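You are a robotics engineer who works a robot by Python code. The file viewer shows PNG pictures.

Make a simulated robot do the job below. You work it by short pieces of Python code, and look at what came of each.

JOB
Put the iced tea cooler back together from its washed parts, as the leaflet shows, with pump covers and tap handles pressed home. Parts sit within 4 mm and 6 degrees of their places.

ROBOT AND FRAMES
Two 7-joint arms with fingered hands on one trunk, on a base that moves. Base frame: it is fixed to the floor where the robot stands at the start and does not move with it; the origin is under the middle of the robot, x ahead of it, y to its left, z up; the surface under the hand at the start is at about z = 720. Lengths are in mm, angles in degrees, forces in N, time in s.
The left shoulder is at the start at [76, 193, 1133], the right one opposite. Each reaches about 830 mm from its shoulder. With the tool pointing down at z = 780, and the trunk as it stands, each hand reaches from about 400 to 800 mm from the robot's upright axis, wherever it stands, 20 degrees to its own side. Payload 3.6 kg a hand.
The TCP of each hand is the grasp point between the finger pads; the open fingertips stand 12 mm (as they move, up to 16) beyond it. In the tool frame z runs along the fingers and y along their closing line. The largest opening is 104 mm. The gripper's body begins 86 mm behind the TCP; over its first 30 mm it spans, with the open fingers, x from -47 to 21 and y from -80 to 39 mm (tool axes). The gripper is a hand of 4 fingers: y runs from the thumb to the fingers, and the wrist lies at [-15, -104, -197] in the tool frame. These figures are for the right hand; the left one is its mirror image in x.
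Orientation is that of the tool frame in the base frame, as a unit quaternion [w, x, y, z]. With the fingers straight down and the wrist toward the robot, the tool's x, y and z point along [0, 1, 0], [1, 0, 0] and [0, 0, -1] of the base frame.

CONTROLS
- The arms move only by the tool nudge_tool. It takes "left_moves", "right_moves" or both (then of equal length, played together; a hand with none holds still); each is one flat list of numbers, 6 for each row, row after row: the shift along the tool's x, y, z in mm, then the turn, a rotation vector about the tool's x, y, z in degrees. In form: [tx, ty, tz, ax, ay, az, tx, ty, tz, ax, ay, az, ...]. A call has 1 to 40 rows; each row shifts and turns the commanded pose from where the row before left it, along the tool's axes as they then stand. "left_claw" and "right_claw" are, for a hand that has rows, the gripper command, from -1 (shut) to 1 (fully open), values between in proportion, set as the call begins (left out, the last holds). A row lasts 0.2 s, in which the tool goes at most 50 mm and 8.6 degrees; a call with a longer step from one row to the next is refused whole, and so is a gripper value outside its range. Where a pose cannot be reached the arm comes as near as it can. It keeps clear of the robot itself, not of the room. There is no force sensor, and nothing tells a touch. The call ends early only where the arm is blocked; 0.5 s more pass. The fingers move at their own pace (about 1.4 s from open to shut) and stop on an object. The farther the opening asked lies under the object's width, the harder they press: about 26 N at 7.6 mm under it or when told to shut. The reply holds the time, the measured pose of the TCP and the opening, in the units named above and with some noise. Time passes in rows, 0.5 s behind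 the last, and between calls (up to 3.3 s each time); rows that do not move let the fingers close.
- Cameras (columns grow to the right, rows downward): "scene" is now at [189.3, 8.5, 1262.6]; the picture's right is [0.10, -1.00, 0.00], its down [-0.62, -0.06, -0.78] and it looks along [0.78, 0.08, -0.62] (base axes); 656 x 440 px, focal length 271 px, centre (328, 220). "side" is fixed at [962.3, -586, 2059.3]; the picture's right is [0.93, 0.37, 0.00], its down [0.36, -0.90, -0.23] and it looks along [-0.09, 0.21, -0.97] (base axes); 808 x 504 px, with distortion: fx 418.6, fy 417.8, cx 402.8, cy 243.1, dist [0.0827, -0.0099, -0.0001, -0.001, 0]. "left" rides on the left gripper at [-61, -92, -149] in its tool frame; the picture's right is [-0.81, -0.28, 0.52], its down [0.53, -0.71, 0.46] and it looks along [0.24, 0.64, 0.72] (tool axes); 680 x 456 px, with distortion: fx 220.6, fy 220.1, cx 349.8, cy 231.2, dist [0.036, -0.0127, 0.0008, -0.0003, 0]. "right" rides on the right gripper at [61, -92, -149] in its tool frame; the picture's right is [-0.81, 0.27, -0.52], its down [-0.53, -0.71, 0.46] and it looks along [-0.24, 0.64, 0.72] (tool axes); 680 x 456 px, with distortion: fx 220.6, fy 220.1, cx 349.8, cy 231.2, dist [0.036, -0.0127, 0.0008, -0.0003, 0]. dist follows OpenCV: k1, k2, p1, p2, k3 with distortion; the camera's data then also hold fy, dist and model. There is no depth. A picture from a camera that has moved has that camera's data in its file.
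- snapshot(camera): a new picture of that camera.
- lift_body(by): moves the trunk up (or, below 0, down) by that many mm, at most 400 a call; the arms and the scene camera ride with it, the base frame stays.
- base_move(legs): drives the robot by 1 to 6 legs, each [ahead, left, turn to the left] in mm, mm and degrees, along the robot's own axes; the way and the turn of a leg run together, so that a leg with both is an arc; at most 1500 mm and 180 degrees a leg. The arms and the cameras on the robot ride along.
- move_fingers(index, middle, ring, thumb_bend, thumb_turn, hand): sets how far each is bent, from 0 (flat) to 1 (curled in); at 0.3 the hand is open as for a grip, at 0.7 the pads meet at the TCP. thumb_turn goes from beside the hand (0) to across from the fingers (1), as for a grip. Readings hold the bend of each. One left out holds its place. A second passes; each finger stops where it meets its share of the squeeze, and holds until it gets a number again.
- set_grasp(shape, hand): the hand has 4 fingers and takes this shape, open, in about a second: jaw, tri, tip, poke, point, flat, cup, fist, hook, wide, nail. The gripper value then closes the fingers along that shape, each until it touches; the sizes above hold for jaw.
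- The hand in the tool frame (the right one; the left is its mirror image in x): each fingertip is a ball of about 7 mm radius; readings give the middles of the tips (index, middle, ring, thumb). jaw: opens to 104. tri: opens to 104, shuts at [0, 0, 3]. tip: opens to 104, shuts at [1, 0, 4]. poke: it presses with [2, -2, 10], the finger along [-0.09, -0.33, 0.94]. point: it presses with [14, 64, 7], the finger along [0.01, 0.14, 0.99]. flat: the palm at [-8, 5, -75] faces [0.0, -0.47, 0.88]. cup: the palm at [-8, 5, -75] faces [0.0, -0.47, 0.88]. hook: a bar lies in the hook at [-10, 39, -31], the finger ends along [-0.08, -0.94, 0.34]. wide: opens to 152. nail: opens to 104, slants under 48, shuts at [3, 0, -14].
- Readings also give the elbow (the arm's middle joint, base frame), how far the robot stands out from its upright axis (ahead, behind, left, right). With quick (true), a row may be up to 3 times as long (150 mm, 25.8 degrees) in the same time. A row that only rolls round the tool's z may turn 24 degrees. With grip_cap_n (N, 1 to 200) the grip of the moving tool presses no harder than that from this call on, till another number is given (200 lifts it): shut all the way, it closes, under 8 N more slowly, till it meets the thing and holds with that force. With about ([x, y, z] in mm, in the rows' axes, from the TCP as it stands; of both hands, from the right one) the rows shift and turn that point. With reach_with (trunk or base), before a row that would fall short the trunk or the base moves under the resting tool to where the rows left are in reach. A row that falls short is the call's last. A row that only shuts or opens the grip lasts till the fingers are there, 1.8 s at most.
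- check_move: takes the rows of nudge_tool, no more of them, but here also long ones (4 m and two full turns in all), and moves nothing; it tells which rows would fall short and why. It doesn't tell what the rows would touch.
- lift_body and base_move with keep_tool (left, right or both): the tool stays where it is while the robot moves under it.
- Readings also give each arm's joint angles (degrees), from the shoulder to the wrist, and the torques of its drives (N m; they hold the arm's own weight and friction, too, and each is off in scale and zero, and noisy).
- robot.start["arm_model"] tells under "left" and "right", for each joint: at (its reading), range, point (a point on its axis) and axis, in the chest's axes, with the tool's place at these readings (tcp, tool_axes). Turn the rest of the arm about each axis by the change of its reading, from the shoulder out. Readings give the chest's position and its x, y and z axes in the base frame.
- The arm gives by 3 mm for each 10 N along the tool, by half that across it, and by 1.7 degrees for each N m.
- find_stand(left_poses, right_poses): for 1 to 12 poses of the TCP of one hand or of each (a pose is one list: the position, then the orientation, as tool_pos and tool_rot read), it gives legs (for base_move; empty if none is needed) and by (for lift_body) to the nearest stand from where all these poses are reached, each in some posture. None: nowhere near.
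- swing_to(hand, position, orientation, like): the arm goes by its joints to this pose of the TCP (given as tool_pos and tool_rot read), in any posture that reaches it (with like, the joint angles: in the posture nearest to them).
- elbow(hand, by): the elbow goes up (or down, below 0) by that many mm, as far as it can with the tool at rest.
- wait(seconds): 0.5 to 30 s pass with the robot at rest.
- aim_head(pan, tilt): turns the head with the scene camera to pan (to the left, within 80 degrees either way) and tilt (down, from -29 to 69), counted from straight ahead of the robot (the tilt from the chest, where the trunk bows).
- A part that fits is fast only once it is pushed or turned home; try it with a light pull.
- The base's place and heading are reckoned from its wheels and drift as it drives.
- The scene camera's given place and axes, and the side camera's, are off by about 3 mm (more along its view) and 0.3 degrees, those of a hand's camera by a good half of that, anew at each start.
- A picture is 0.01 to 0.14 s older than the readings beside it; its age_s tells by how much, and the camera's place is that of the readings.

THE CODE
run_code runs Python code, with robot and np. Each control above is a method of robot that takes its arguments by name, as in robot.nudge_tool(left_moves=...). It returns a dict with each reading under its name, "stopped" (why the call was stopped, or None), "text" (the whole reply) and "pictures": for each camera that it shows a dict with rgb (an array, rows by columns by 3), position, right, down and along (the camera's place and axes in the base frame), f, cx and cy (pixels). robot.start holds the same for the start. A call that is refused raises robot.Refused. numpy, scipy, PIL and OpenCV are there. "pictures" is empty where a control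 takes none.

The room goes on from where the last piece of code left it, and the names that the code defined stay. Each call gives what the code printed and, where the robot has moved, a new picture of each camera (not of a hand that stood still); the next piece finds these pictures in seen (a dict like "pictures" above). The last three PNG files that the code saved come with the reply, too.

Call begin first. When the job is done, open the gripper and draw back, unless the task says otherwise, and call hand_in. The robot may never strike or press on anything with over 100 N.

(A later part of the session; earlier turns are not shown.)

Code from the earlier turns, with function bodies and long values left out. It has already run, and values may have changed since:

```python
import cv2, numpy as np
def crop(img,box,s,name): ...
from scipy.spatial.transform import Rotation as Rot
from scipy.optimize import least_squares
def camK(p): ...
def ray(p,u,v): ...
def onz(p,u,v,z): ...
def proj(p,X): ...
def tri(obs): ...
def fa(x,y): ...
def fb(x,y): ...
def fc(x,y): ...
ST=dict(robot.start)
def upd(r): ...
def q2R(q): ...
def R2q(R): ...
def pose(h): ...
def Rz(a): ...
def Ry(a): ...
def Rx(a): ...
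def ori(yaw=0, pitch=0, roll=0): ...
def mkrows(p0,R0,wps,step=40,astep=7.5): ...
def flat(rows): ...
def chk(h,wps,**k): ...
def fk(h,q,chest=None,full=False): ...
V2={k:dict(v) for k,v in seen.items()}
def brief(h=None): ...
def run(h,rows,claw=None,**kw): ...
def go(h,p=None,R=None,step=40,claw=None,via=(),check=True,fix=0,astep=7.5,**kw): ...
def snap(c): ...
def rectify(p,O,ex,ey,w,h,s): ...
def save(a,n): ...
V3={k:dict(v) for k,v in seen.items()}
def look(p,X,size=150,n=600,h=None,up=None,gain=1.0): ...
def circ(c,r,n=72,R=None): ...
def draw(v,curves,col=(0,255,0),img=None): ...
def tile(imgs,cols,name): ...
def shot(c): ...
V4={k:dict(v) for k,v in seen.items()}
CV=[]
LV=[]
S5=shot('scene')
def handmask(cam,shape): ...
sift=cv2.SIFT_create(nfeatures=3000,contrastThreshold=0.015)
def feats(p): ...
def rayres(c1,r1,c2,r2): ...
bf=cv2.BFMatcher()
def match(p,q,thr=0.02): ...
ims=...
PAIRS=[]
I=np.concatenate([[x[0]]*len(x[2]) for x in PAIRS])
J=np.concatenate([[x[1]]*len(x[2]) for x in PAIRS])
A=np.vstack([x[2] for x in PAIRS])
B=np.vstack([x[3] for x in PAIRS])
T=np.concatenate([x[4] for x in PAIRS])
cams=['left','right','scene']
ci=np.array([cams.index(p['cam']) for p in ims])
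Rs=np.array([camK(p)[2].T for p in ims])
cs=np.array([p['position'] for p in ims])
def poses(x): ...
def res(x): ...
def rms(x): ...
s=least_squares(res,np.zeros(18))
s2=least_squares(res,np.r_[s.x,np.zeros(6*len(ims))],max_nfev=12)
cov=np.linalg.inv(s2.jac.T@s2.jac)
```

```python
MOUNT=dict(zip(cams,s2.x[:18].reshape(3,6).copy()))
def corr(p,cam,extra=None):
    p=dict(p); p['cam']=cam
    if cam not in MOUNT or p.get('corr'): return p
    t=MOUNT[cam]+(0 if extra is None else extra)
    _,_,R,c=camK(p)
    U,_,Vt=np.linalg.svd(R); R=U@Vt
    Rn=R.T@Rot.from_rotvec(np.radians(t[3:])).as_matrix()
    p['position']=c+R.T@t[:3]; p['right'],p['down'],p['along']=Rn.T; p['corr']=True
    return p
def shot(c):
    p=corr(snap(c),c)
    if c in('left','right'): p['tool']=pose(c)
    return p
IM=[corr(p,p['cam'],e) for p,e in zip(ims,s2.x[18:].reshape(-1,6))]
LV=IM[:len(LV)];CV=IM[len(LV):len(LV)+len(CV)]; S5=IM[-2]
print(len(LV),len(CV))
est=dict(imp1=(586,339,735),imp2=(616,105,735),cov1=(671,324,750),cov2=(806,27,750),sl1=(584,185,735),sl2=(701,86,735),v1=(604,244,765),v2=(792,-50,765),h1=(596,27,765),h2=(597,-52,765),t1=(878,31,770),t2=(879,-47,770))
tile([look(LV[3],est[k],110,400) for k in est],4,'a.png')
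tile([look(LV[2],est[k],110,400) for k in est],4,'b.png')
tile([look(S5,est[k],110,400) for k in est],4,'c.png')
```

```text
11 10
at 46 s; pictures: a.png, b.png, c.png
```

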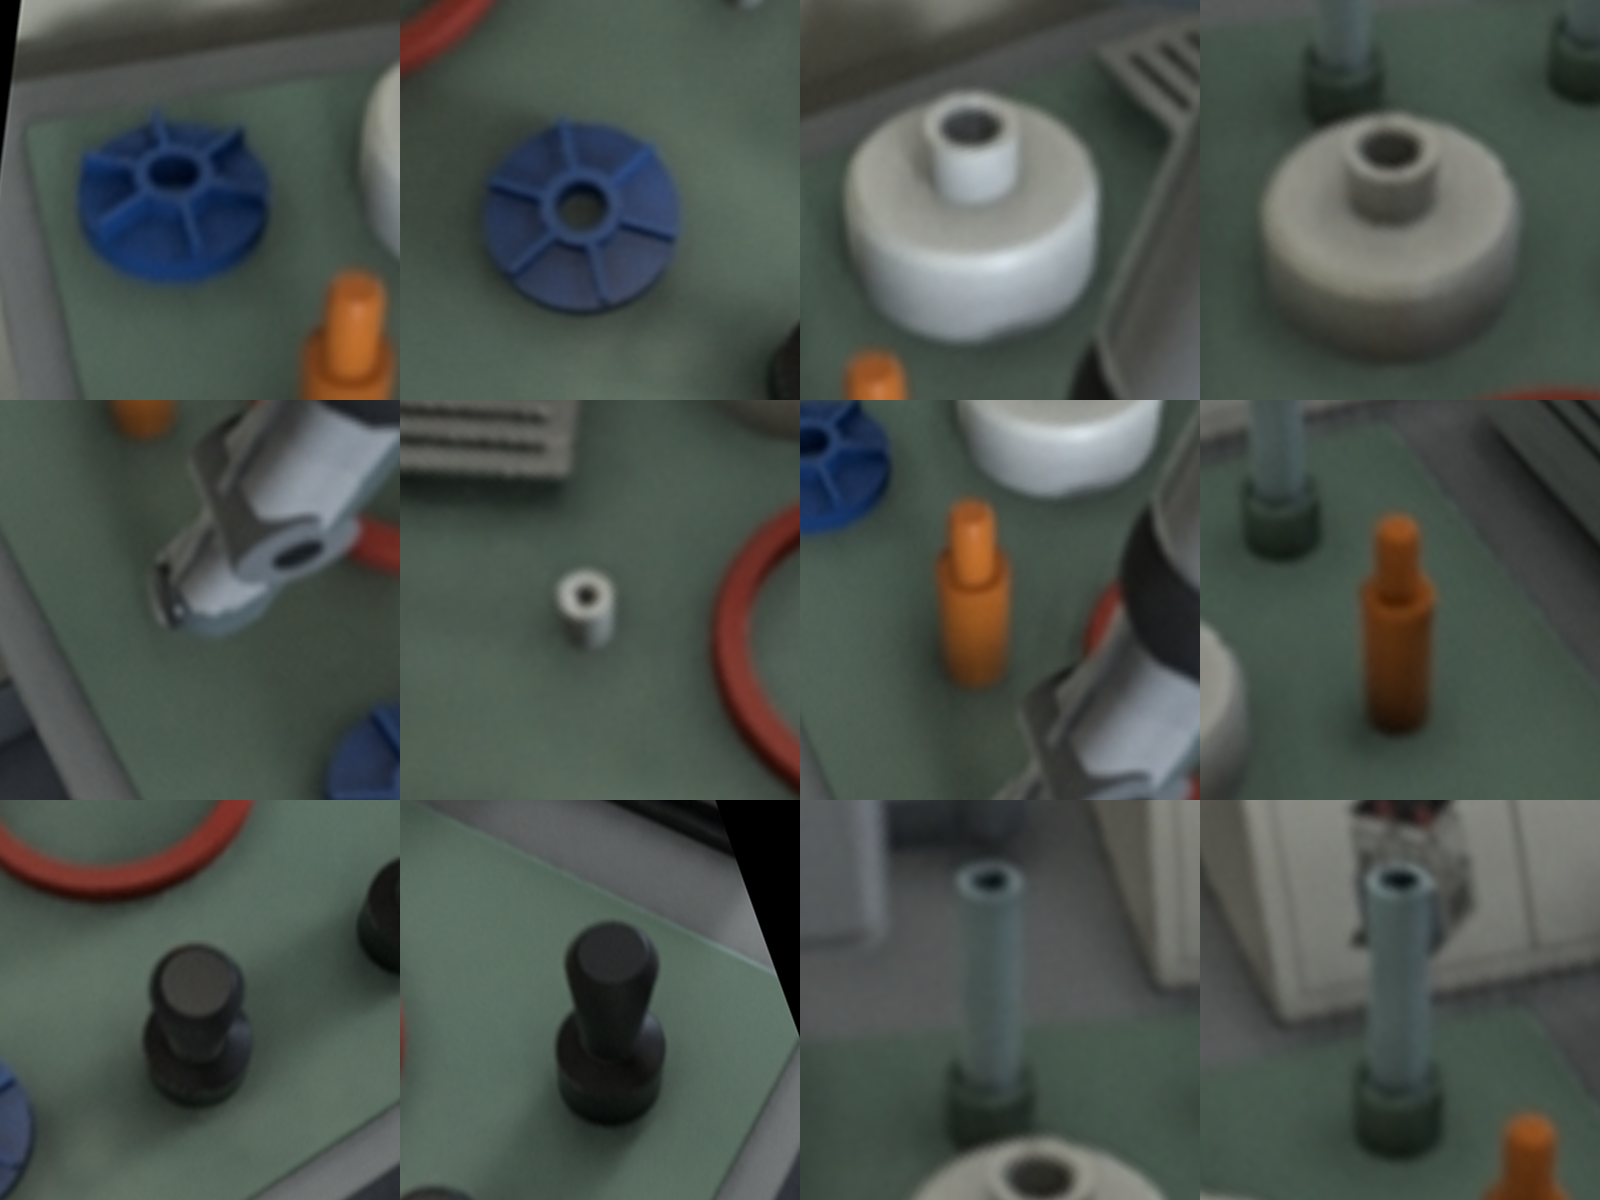

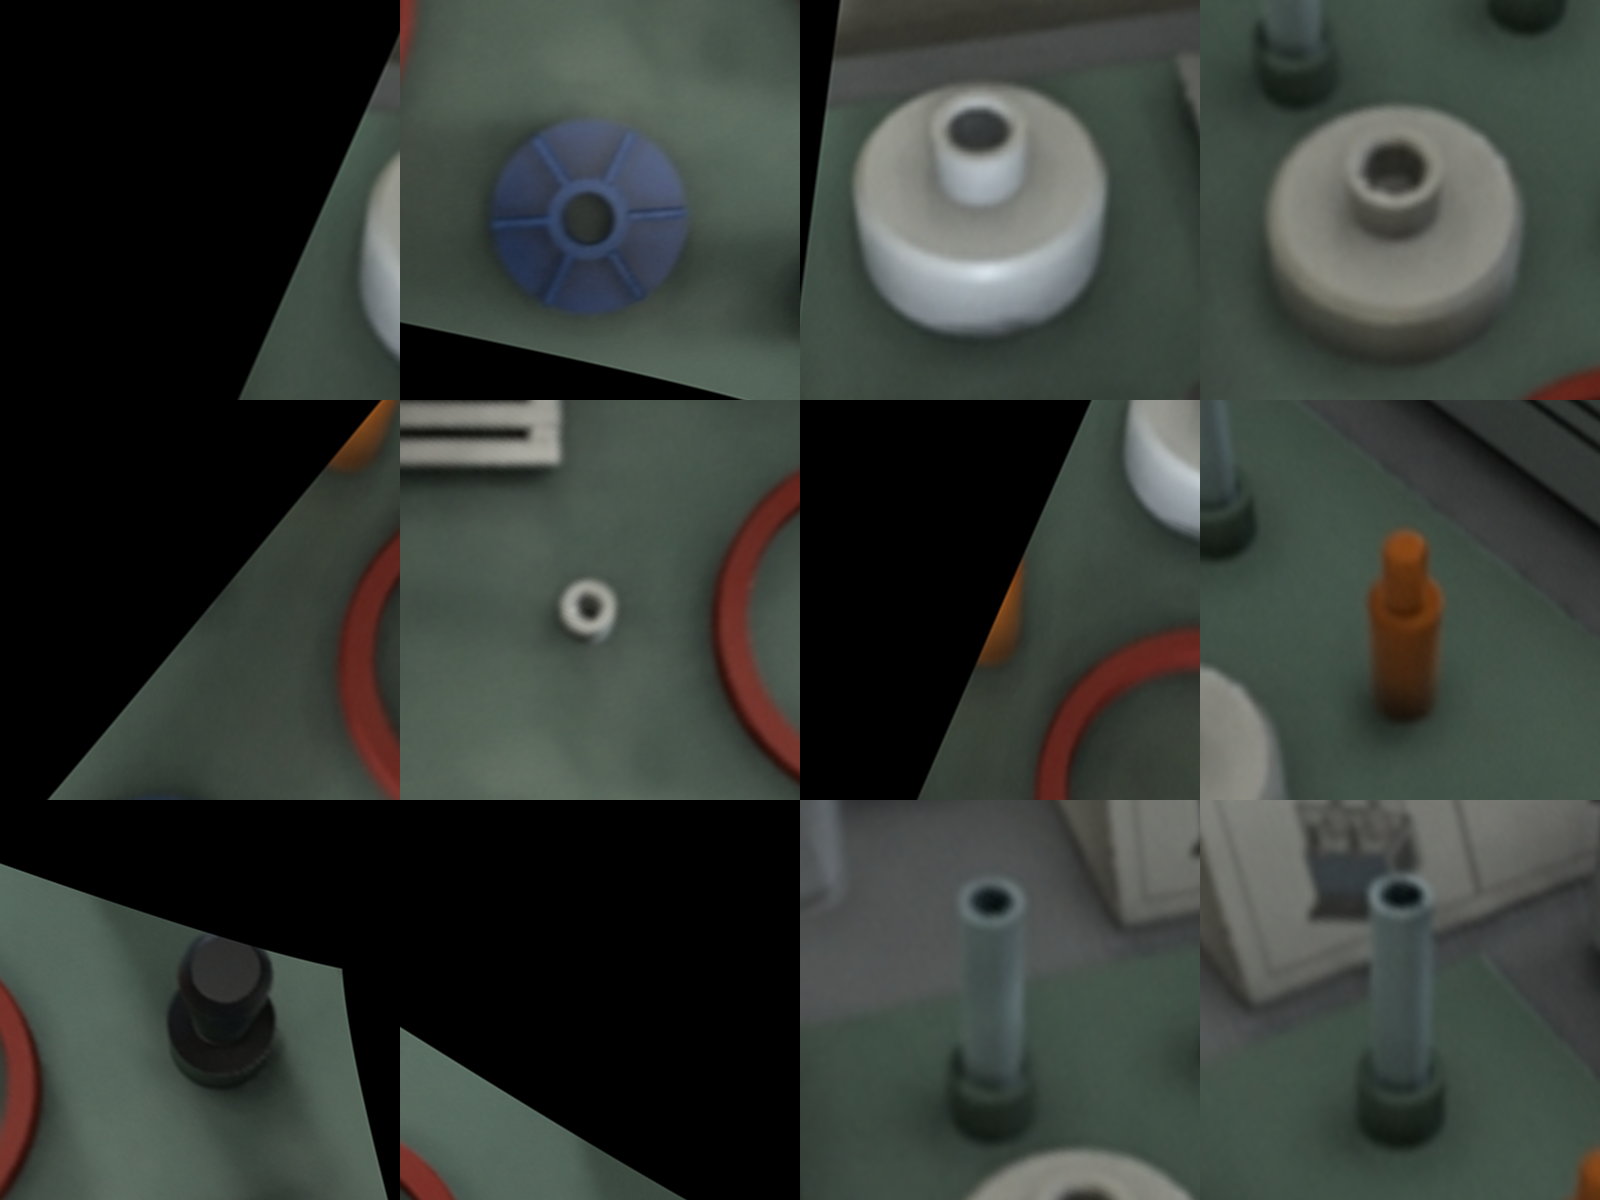

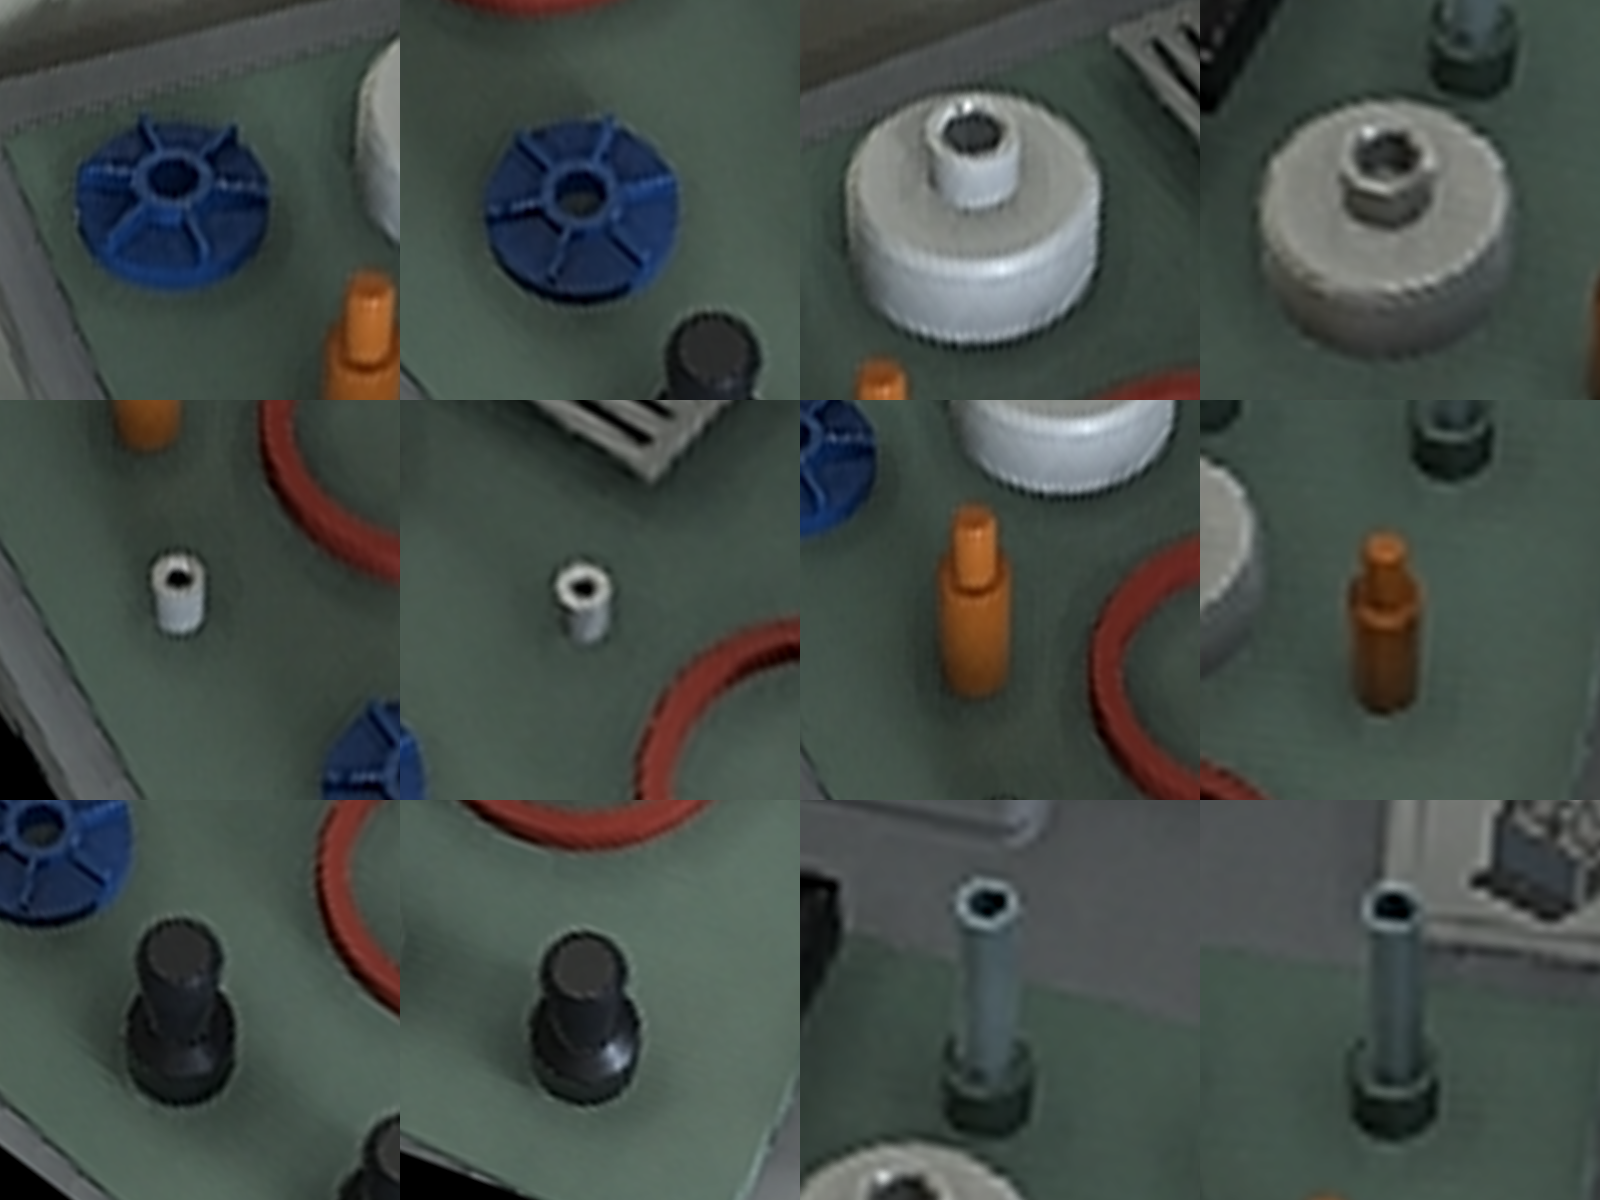

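```python
pk=dict(imp1=[(173,173),None,(173,180)],imp2=[(181,205),(188,218),(177,192)],cov1=[(171,127),(178,131),(173,132)],cov2=[(190,150),(194,168),(188,156)],
sl1=[None,None,(179,177)],sl2=[(186,196),(189,206),(183,187)],v1=[(172,111),None,(175,114)],v2=[(197,127),(205,146),(185,147)],
h1=[(195,184),(226,170),(180,154)],h2=[(211,155),None,(183,164)],t1=[(191,81),(192,101),(189,102)],t2=[(200,80),(202,95),(193,105)])
TOP={}
for k,v in pk.items():
    obs=[(look(p,est[k],110,400),)+uv for p,uv in zip([LV[3],LV[2],S5],v) if uv]
    if k=='sl1': obs.append((LV[4],483,376))
    if k=='imp1': obs.append((LV[4],346,358))
    if k=='v1': obs.append((LV[4],403,343))
    X,e=tri(obs); TOP[k]=X; print(k,X,e)
tile([look(p,[830,230,735],380,800,500,gain=1.5) for p in (LV[1],LV[4],LV[5],S5)],2,'a.png')
tile([look(p,[640,-303,725],420,800,500,gain=1.5) for p in (CV[2],CV[9],CV[1],S5)],2,'b.png')
tile([look(p,c,150,400) for c in ([676,205,728],[698,0,728]) for p in (LV[4],LV[3],LV[2],S5)],4,'c.png')
```

```text
imp1 [579.35 342.41 743.02] [0.5, 0.6, 0.1]
imp2 [611.14 108.48 740.33] [0.2, 0.4, 0.3]
cov1 [666.11 330.35 773.46] [0.4, 0.4, 0.1]
cov2 [803.77  29.8  770.91] [0.2, 0.4, 0.4]
sl1 [579.16 188.68 745.1 ] [0.3, 0.3]
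sl2 [697.63  89.35 742.43] [0.2, 0.1, 0.2]
v1 [597.29 244.86 805.07] [0.5, 0.1, 0.6]
v2 [787.07 -46.96 795.3 ] [0.1, 0.5, 0.4]
h1 [591.34  30.8  797.26] [0.5, 0.6, 0.7]
h2 [592.73 -48.79 798.29] [0.8, 0.8]
t1 [876.47  33.56 809.44] [0.1, 0.3, 0.3]
t2 [876.44 -45.83 810.21] [0.4, 0.5, 0.9]
at 46 s; pictures: a.png, b.png, c.png
```

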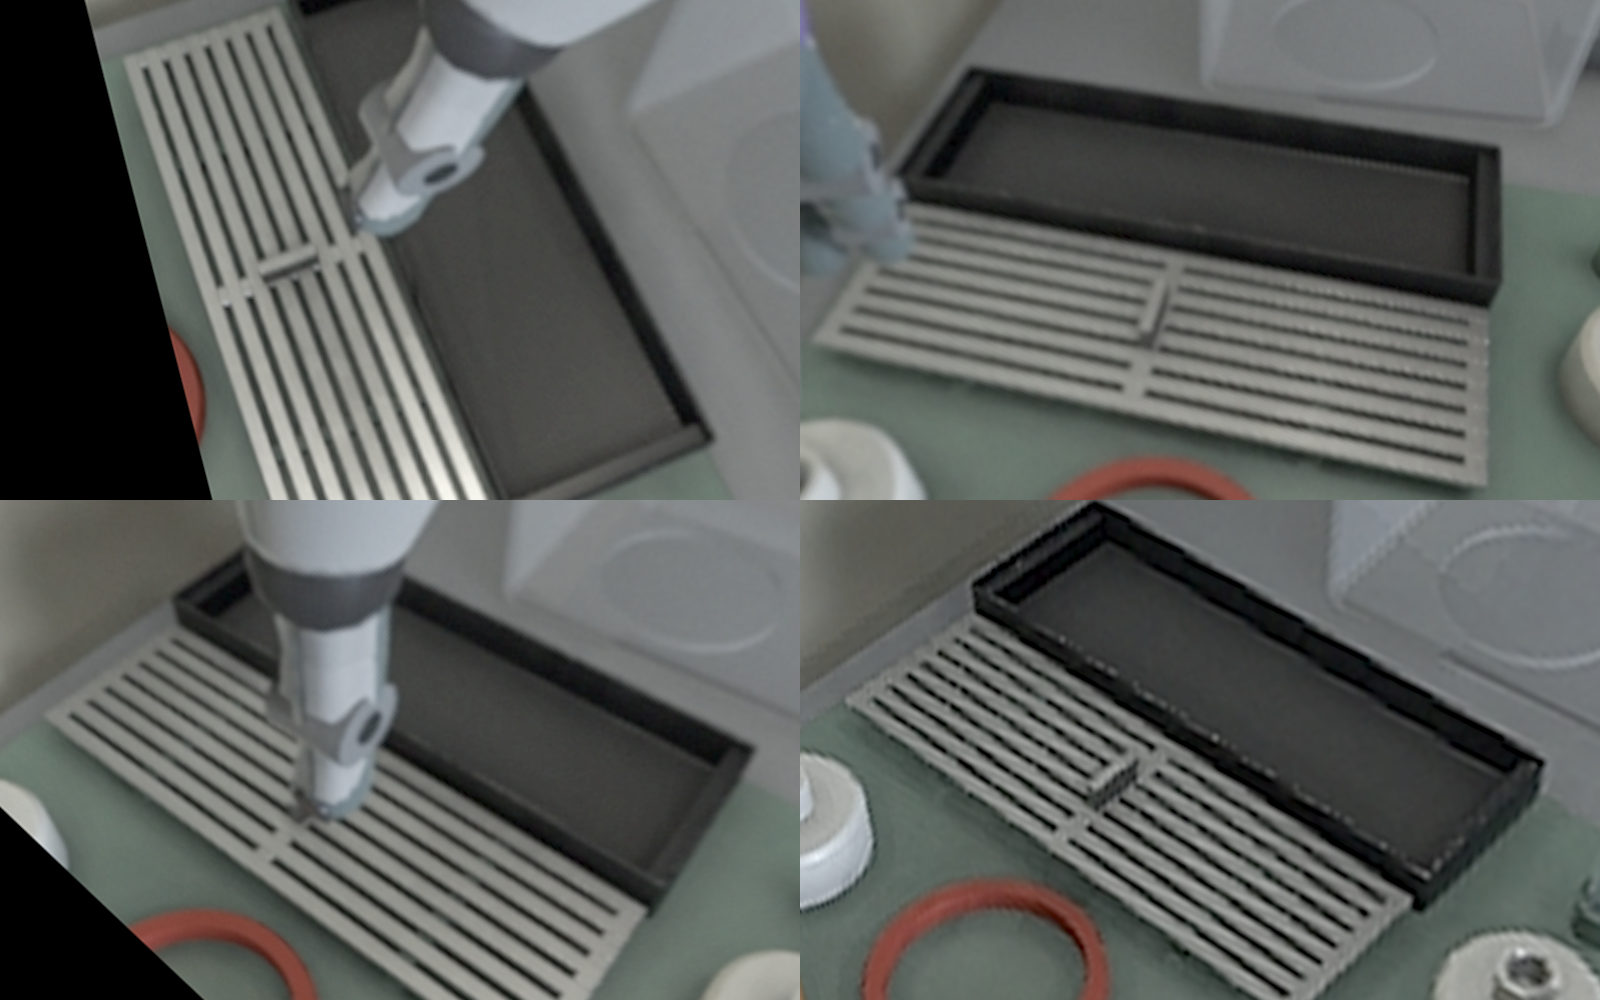

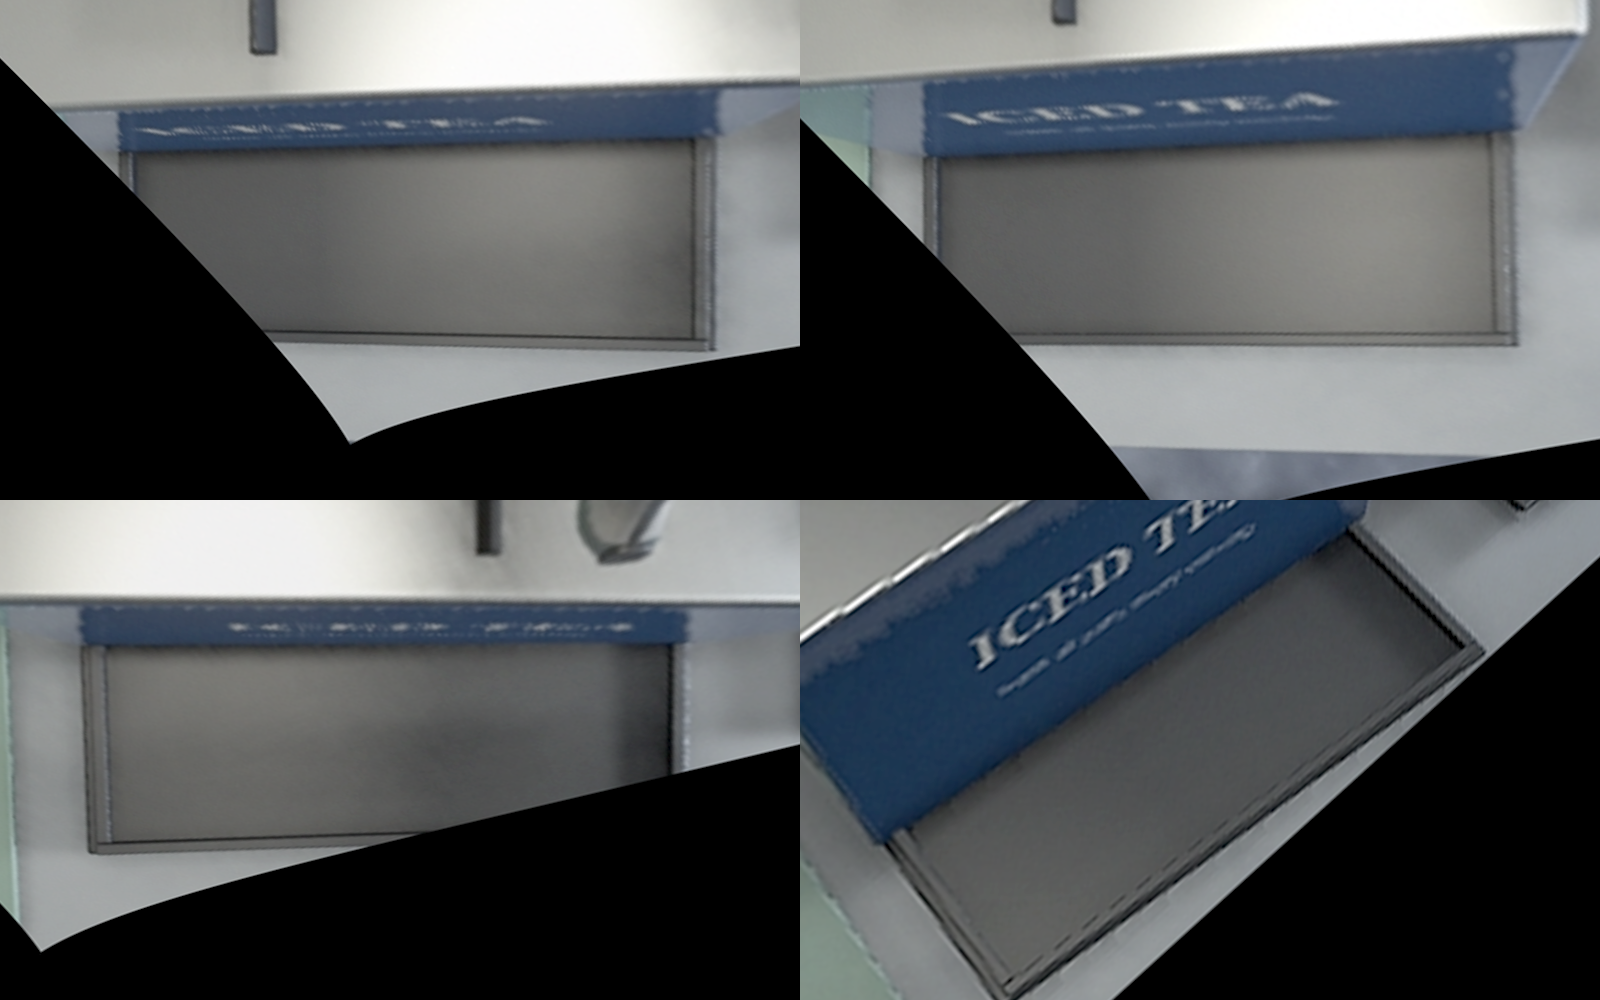

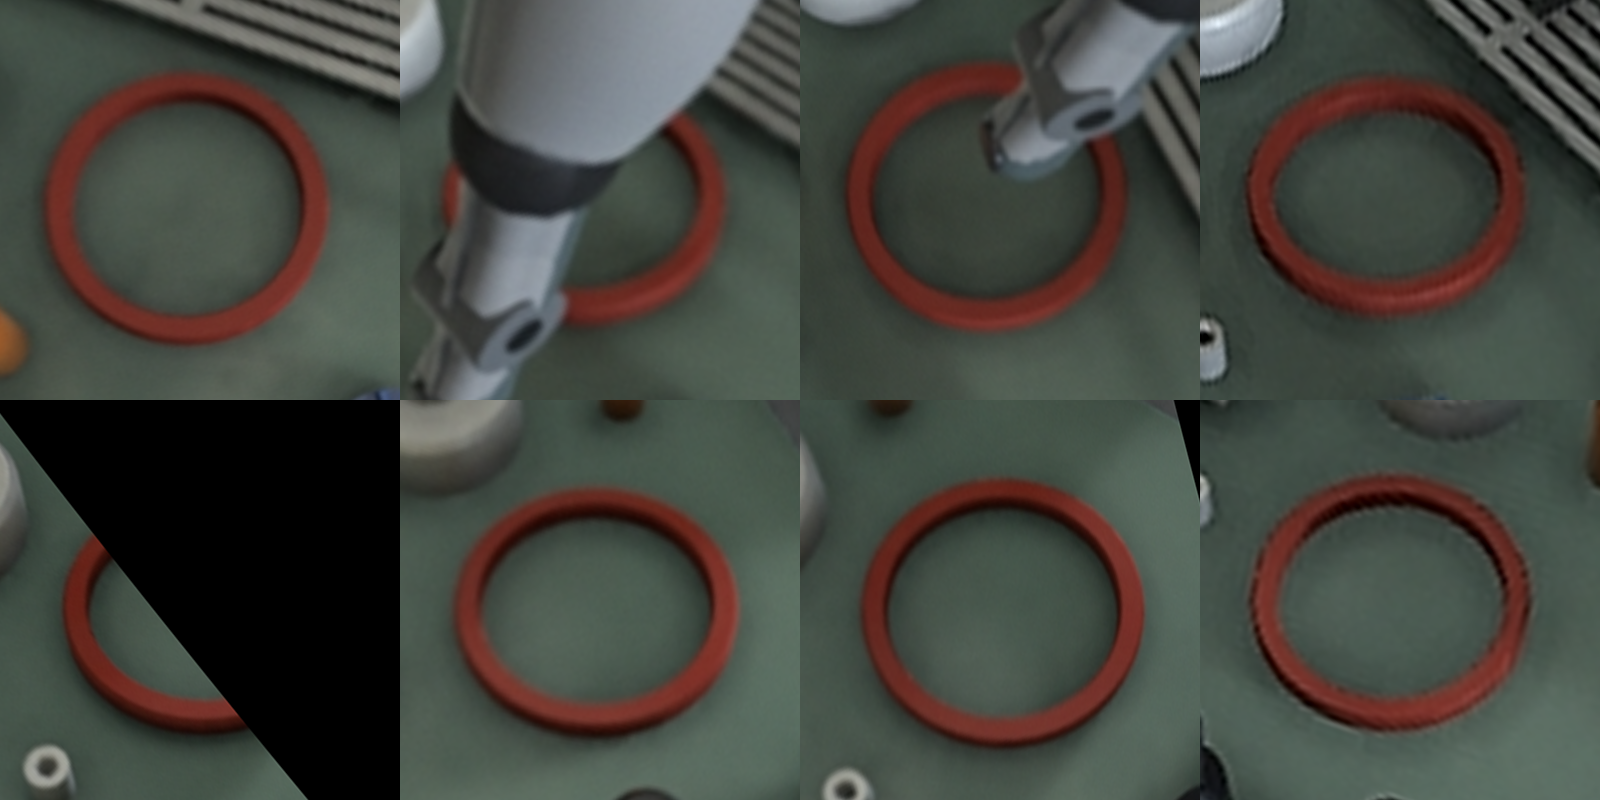

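```python
vs=[look(p,[830,230,735],380,800,500) for p in (LV[1],LV[4],LV[5],S5)]
def T4(vs,*pts,w=800,h=500,cols=2):
    return tri([(vs[int(y//h)*cols+int(x//w)],x%w,y%h) for x,y in pts])
for n,pts in dict(tBL=[(968,68),(1100,503)],tBR=[(1500,147),(1545,763),(755,748),(715,438)],tFR=[(1496,284),(1420,882),(650,890)],tFL=[(897,178),(975,585),(175,595)],
  gFL=[(125,60),(812,342),(846,700),(46,716)],gBL=[(280,8),(980,617)],gBR=[(1487,305),(1412,897),(645,905)],tabF=[(262,270),(1146,330),(1092,788)],tabB=[(314,248),(1160,280),(1134,755)]).items():
    print(n,*T4(vs,*pts))
print('gFR',onz(vs[1],687,485,740))
vs=[look(p,[640,-303,725],420,800,500) for p in (CV[2],CV[9],CV[1],S5)]
for n,pts in dict(FR=[(714,350),(1517,345),(1484,652)],BL=[(120,153),(925,157),(83,646),(888,838)],BR=[(714,137),(1513,132),(688,643)],
   iFR=[(698,338),(1500,332),(1468,648)],iBL=[(133,153),(938,157),(104,646),(907,828)],iBR=[(698,138),(1494,134),(675,643),(1352,528)]).items():
    print(n,*T4(vs,*pts))
def ortho(p,x0,x1,y0,y1,z,s=2,gain=1.0):
    # picture: up=+x, right=-y
    img=rectify(p,[x1,y1,z],[0,-1,0],[-1,0,0],y1-y0,x1-x0,s)
    if gain!=1: img=(255*(img/255.)**(1/gain)).astype(np.uint8)
    img=np.ascontiguousarray(img)
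    for x in range(int(np.ceil(x0/20))*20,int(x1),20):
        v=int(round((x1-x)*s)); cv2.line(img,(0,v),(8,v),(255,255,0),1); cv2.putText(img,str(x),(10,v+4),0,0.35,(255,255,0),1)
    for y in range(int(np.ceil(y0/20))*20,int(y1),20):
        u=int(round((y1-y)*s)); cv2.line(img,(u,0),(u,8),(255,255,0),1); cv2.putText(img,str(y),(u-10,20),0,0.35,(255,255,0),1)
    return img
tile([ortho(p,560,720,-480,-120,732,2.2,1.5) for p in (CV[2],CV[9],CV[1],S5)],2,'a.png')
tile([ortho(p,720,950,60,420,742,2.2,1.5) for p in (LV[1],LV[4],LV[0],S5)],2,'b.png')
```

```text
tBL [926.04 391.36 741.2 ] [1.1, 1.1]
tBR [919.71  97.39 751.25] [0.7, 0.4, 0.2, 1.0]
tFR [825.11  98.47 752.35] [1.9, 1.4, 1.8]
tFL [829.31 384.13 748.29] [1.2, 0.5, 1.5]
gFL [736.49 376.9  738.65] [0.5, 0.5, 0.2, 1.2]
gBL [820.38 374.72 739.75] [2.1, 2.1]
gBR [823.01  98.99 742.2 ] [0.5, 0.6, 0.1]
tabF [766.41 237.13 754.69] [0.3, 0.5, 0.6]
tabB [792.12 237.62 755.97] [0.5, 0.5, 1.0]
gFR [739.25  96.84 740.  ]
FR [ 592.7  -460.99  725.9 ] [0.5, 0.4, 0.0]
BL [ 692.73 -146.74  732.09] [0.7, 0.9, 1.1, 0.9]
BR [ 696.48 -459.35  729.24] [1.1, 1.0, 0.5]
iFR [ 598.89 -453.03  730.31] [0.6, 0.4, 0.5]
iBL [ 692.02 -156.55  734.39] [0.4, 0.3, 0.8, 0.8]
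iBR [ 695.59 -451.26  732.16] [0.8, 0.5, 1.2, 1.4]
at 46 s; pictures: a.png, b.png
```

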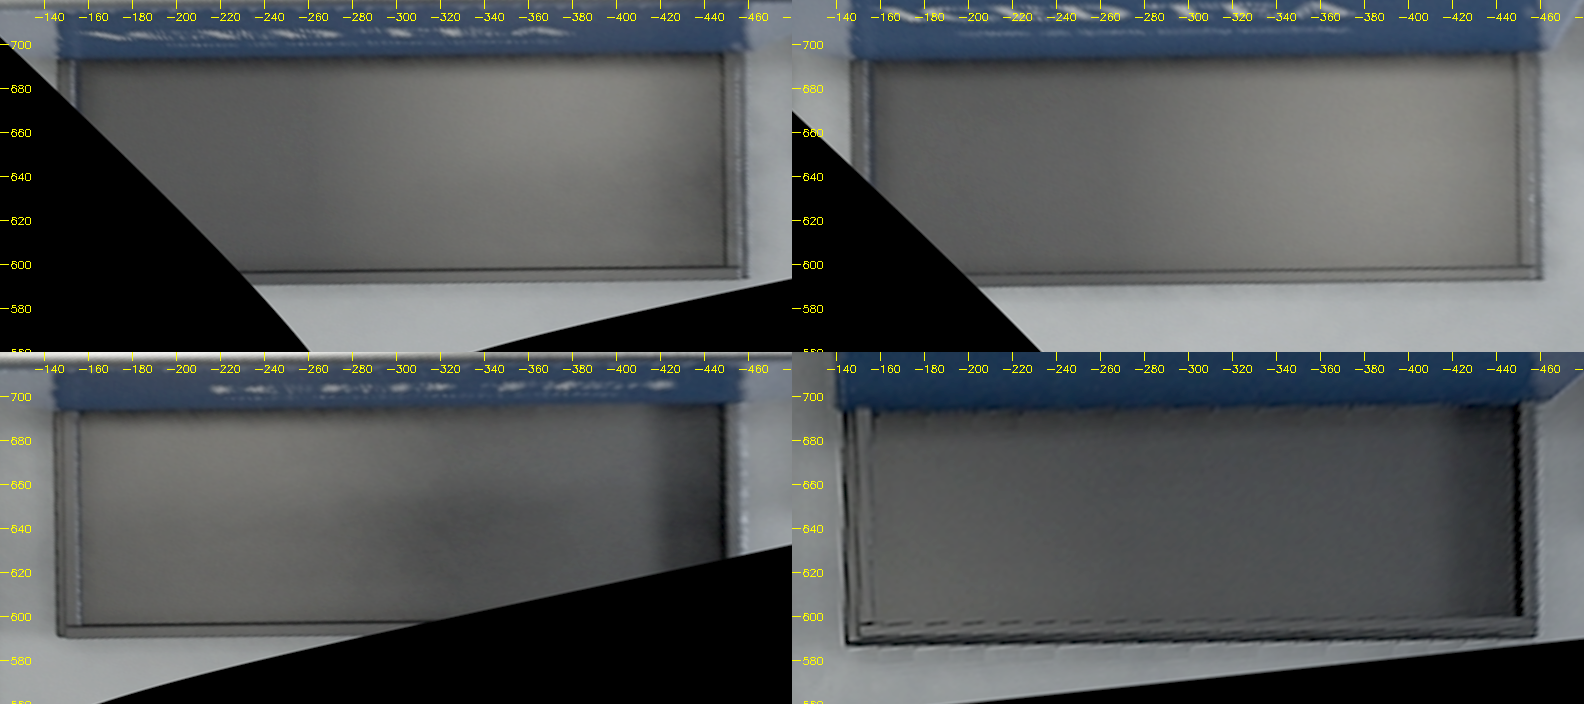

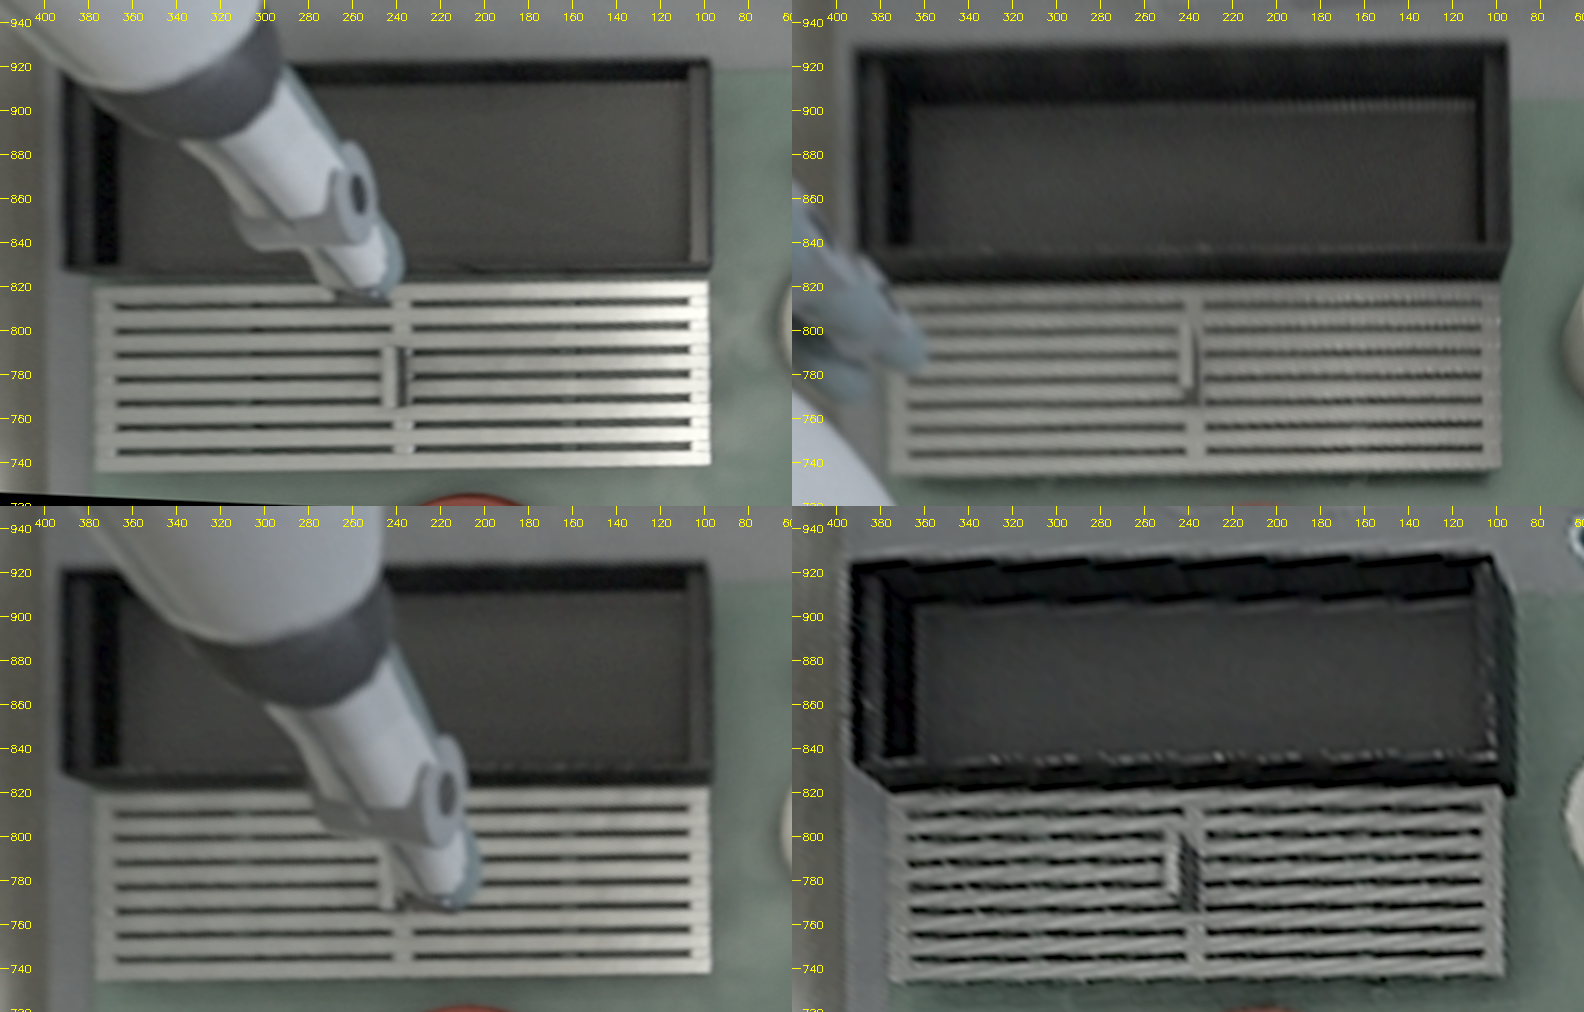

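```python
go('left',[760,150,1080],ori(0,10))
go('right',[720,-200,1100],ori(60,0),via=[([720,-400,1100],ori(20,0))])
def claw(h,c,n=1,**kw):
    return run(h,[[0]*6]*n,claw=c,**kw)
def shape(h,s): 
    r=upd(robot.set_grasp(shape=s,hand=h)); return r
out=[];out2=[]
for s in ('jaw','tri','tip'):
    shape('right',s)
    for c in (1,0,-0.6,-1):
        claw('right',c,3)
        print(s,c,ST['right_gripper_width'],ST['right_fingertips'],ST['right_bend'])
        p,R=pose('right')
        out.append(look(shot('scene'),p-R[:,2]*40,220,400,gain=1.4)); out2.append(look(shot('right'),p,160,400,gain=1.2))
tile(out,4,'a.png');tile(out2,4,'b.png')
```

```text
go left at [ 759.9  152.2 1080.3] err [-0.1  2.2  0.3] rot err 0.5 w 104.1
go right at [ 719.  -199.2 1102.1] err [-1.   0.8  2.1] rot err 0.5 w 103.8
jaw 1 103.8 [[6.2, 57.8, 3.0], [-11.1, 58.7, 3.8], [-27.6, 58.2, -0.3], [-0.1, -58.9, 1.9]] [0.3, 0.3, 0.3, 0.3, 0.97]
jaw 0 51.6 [[5.5, 33.6, 2.9], [-10.9, 33.2, 3.6], [-27.7, 33.8, 0.0], [0.5, -33.3, 2.9]] [0.5, 0.5, 0.5, 0.5, 1.0]
jaw -0.6 21.6 [[5.8, 17.2, 4.7], [-10.9, 18.3, 4.2], [-27.0, 17.3, 0.2], [-0.3, -17.9, 3.6]] [0.62, 0.62, 0.62, 0.61, 1.0]
jaw -1 0.1 [[7.5, 2.9, 3.8], [-8.9, 1.8, 3.8], [-27.0, 3.9, 0.8], [-1.6, -0.4, 0.1]] [0.7, 0.71, 0.71, 0.75, 1.0]
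tri 1 98.0 [[8.4, 57.6, 3.4], [-8.0, 58.9, 4.3], [-25.2, -6.5, -54.8], [0.4, -60.0, 1.3]] [0.3, 0.3, 0.95, 0.34, 0.97]
tri 0 51.7 [[7.4, 32.5, 4.0], [-9.0, 33.6, 4.4], [-25.2, -6.5, -54.8], [-0.4, -33.6, 3.2]] [0.5, 0.5, 0.95, 0.5, 1.0]
tri -0.6 19.2 [[8.2, 16.9, 4.1], [-9.0, 16.9, 4.3], [-25.2, -6.5, -54.8], [0.1, -18.0, 2.6]] [0.62, 0.62, 0.95, 0.62, 1.0]
tri -1 0.1 [[7.8, 0.4, 3.1], [-9.8, -6.8, -2.1], [-24.6, -6.9, -59.4], [-0.6, 6.7, -2.3]] [0.72, 0.75, 0.98, 0.75, 1.0]
tip 1 97.6 [[0.1, 57.7, 2.3], [-8.9, -3.2, -47.2], [-25.4, -6.5, -56.5], [-0.5, -58.9, 1.0]] [0.3, 0.93, 0.95, 0.35, 0.97]
tip 0 51.0 [[0.5, 33.0, 4.6], [-8.4, -4.2, -47.6], [-25.4, -6.5, -56.5], [0.0, -33.9, 2.3]] [0.5, 0.93, 0.95, 0.51, 1.0]
tip -0.6 20.0 [[-0.1, 17.1, 5.3], [-8.4, -4.2, -47.6], [-25.4, -6.5, -56.5], [0.2, -17.7, 3.4]] [0.62, 0.93, 0.95, 0.62, 1.0]
tip -1 0.1 [[1.1, 1.1, 3.5], [-9.4, -3.0, -53.3], [-24.6, -7.1, -60.8], [-4.3, -4.1, 2.5]] [0.71, 0.97, 0.99, 0.72, 1.0]
at 70 s; pictures: scene, right, left, side, a.png, b.png
```

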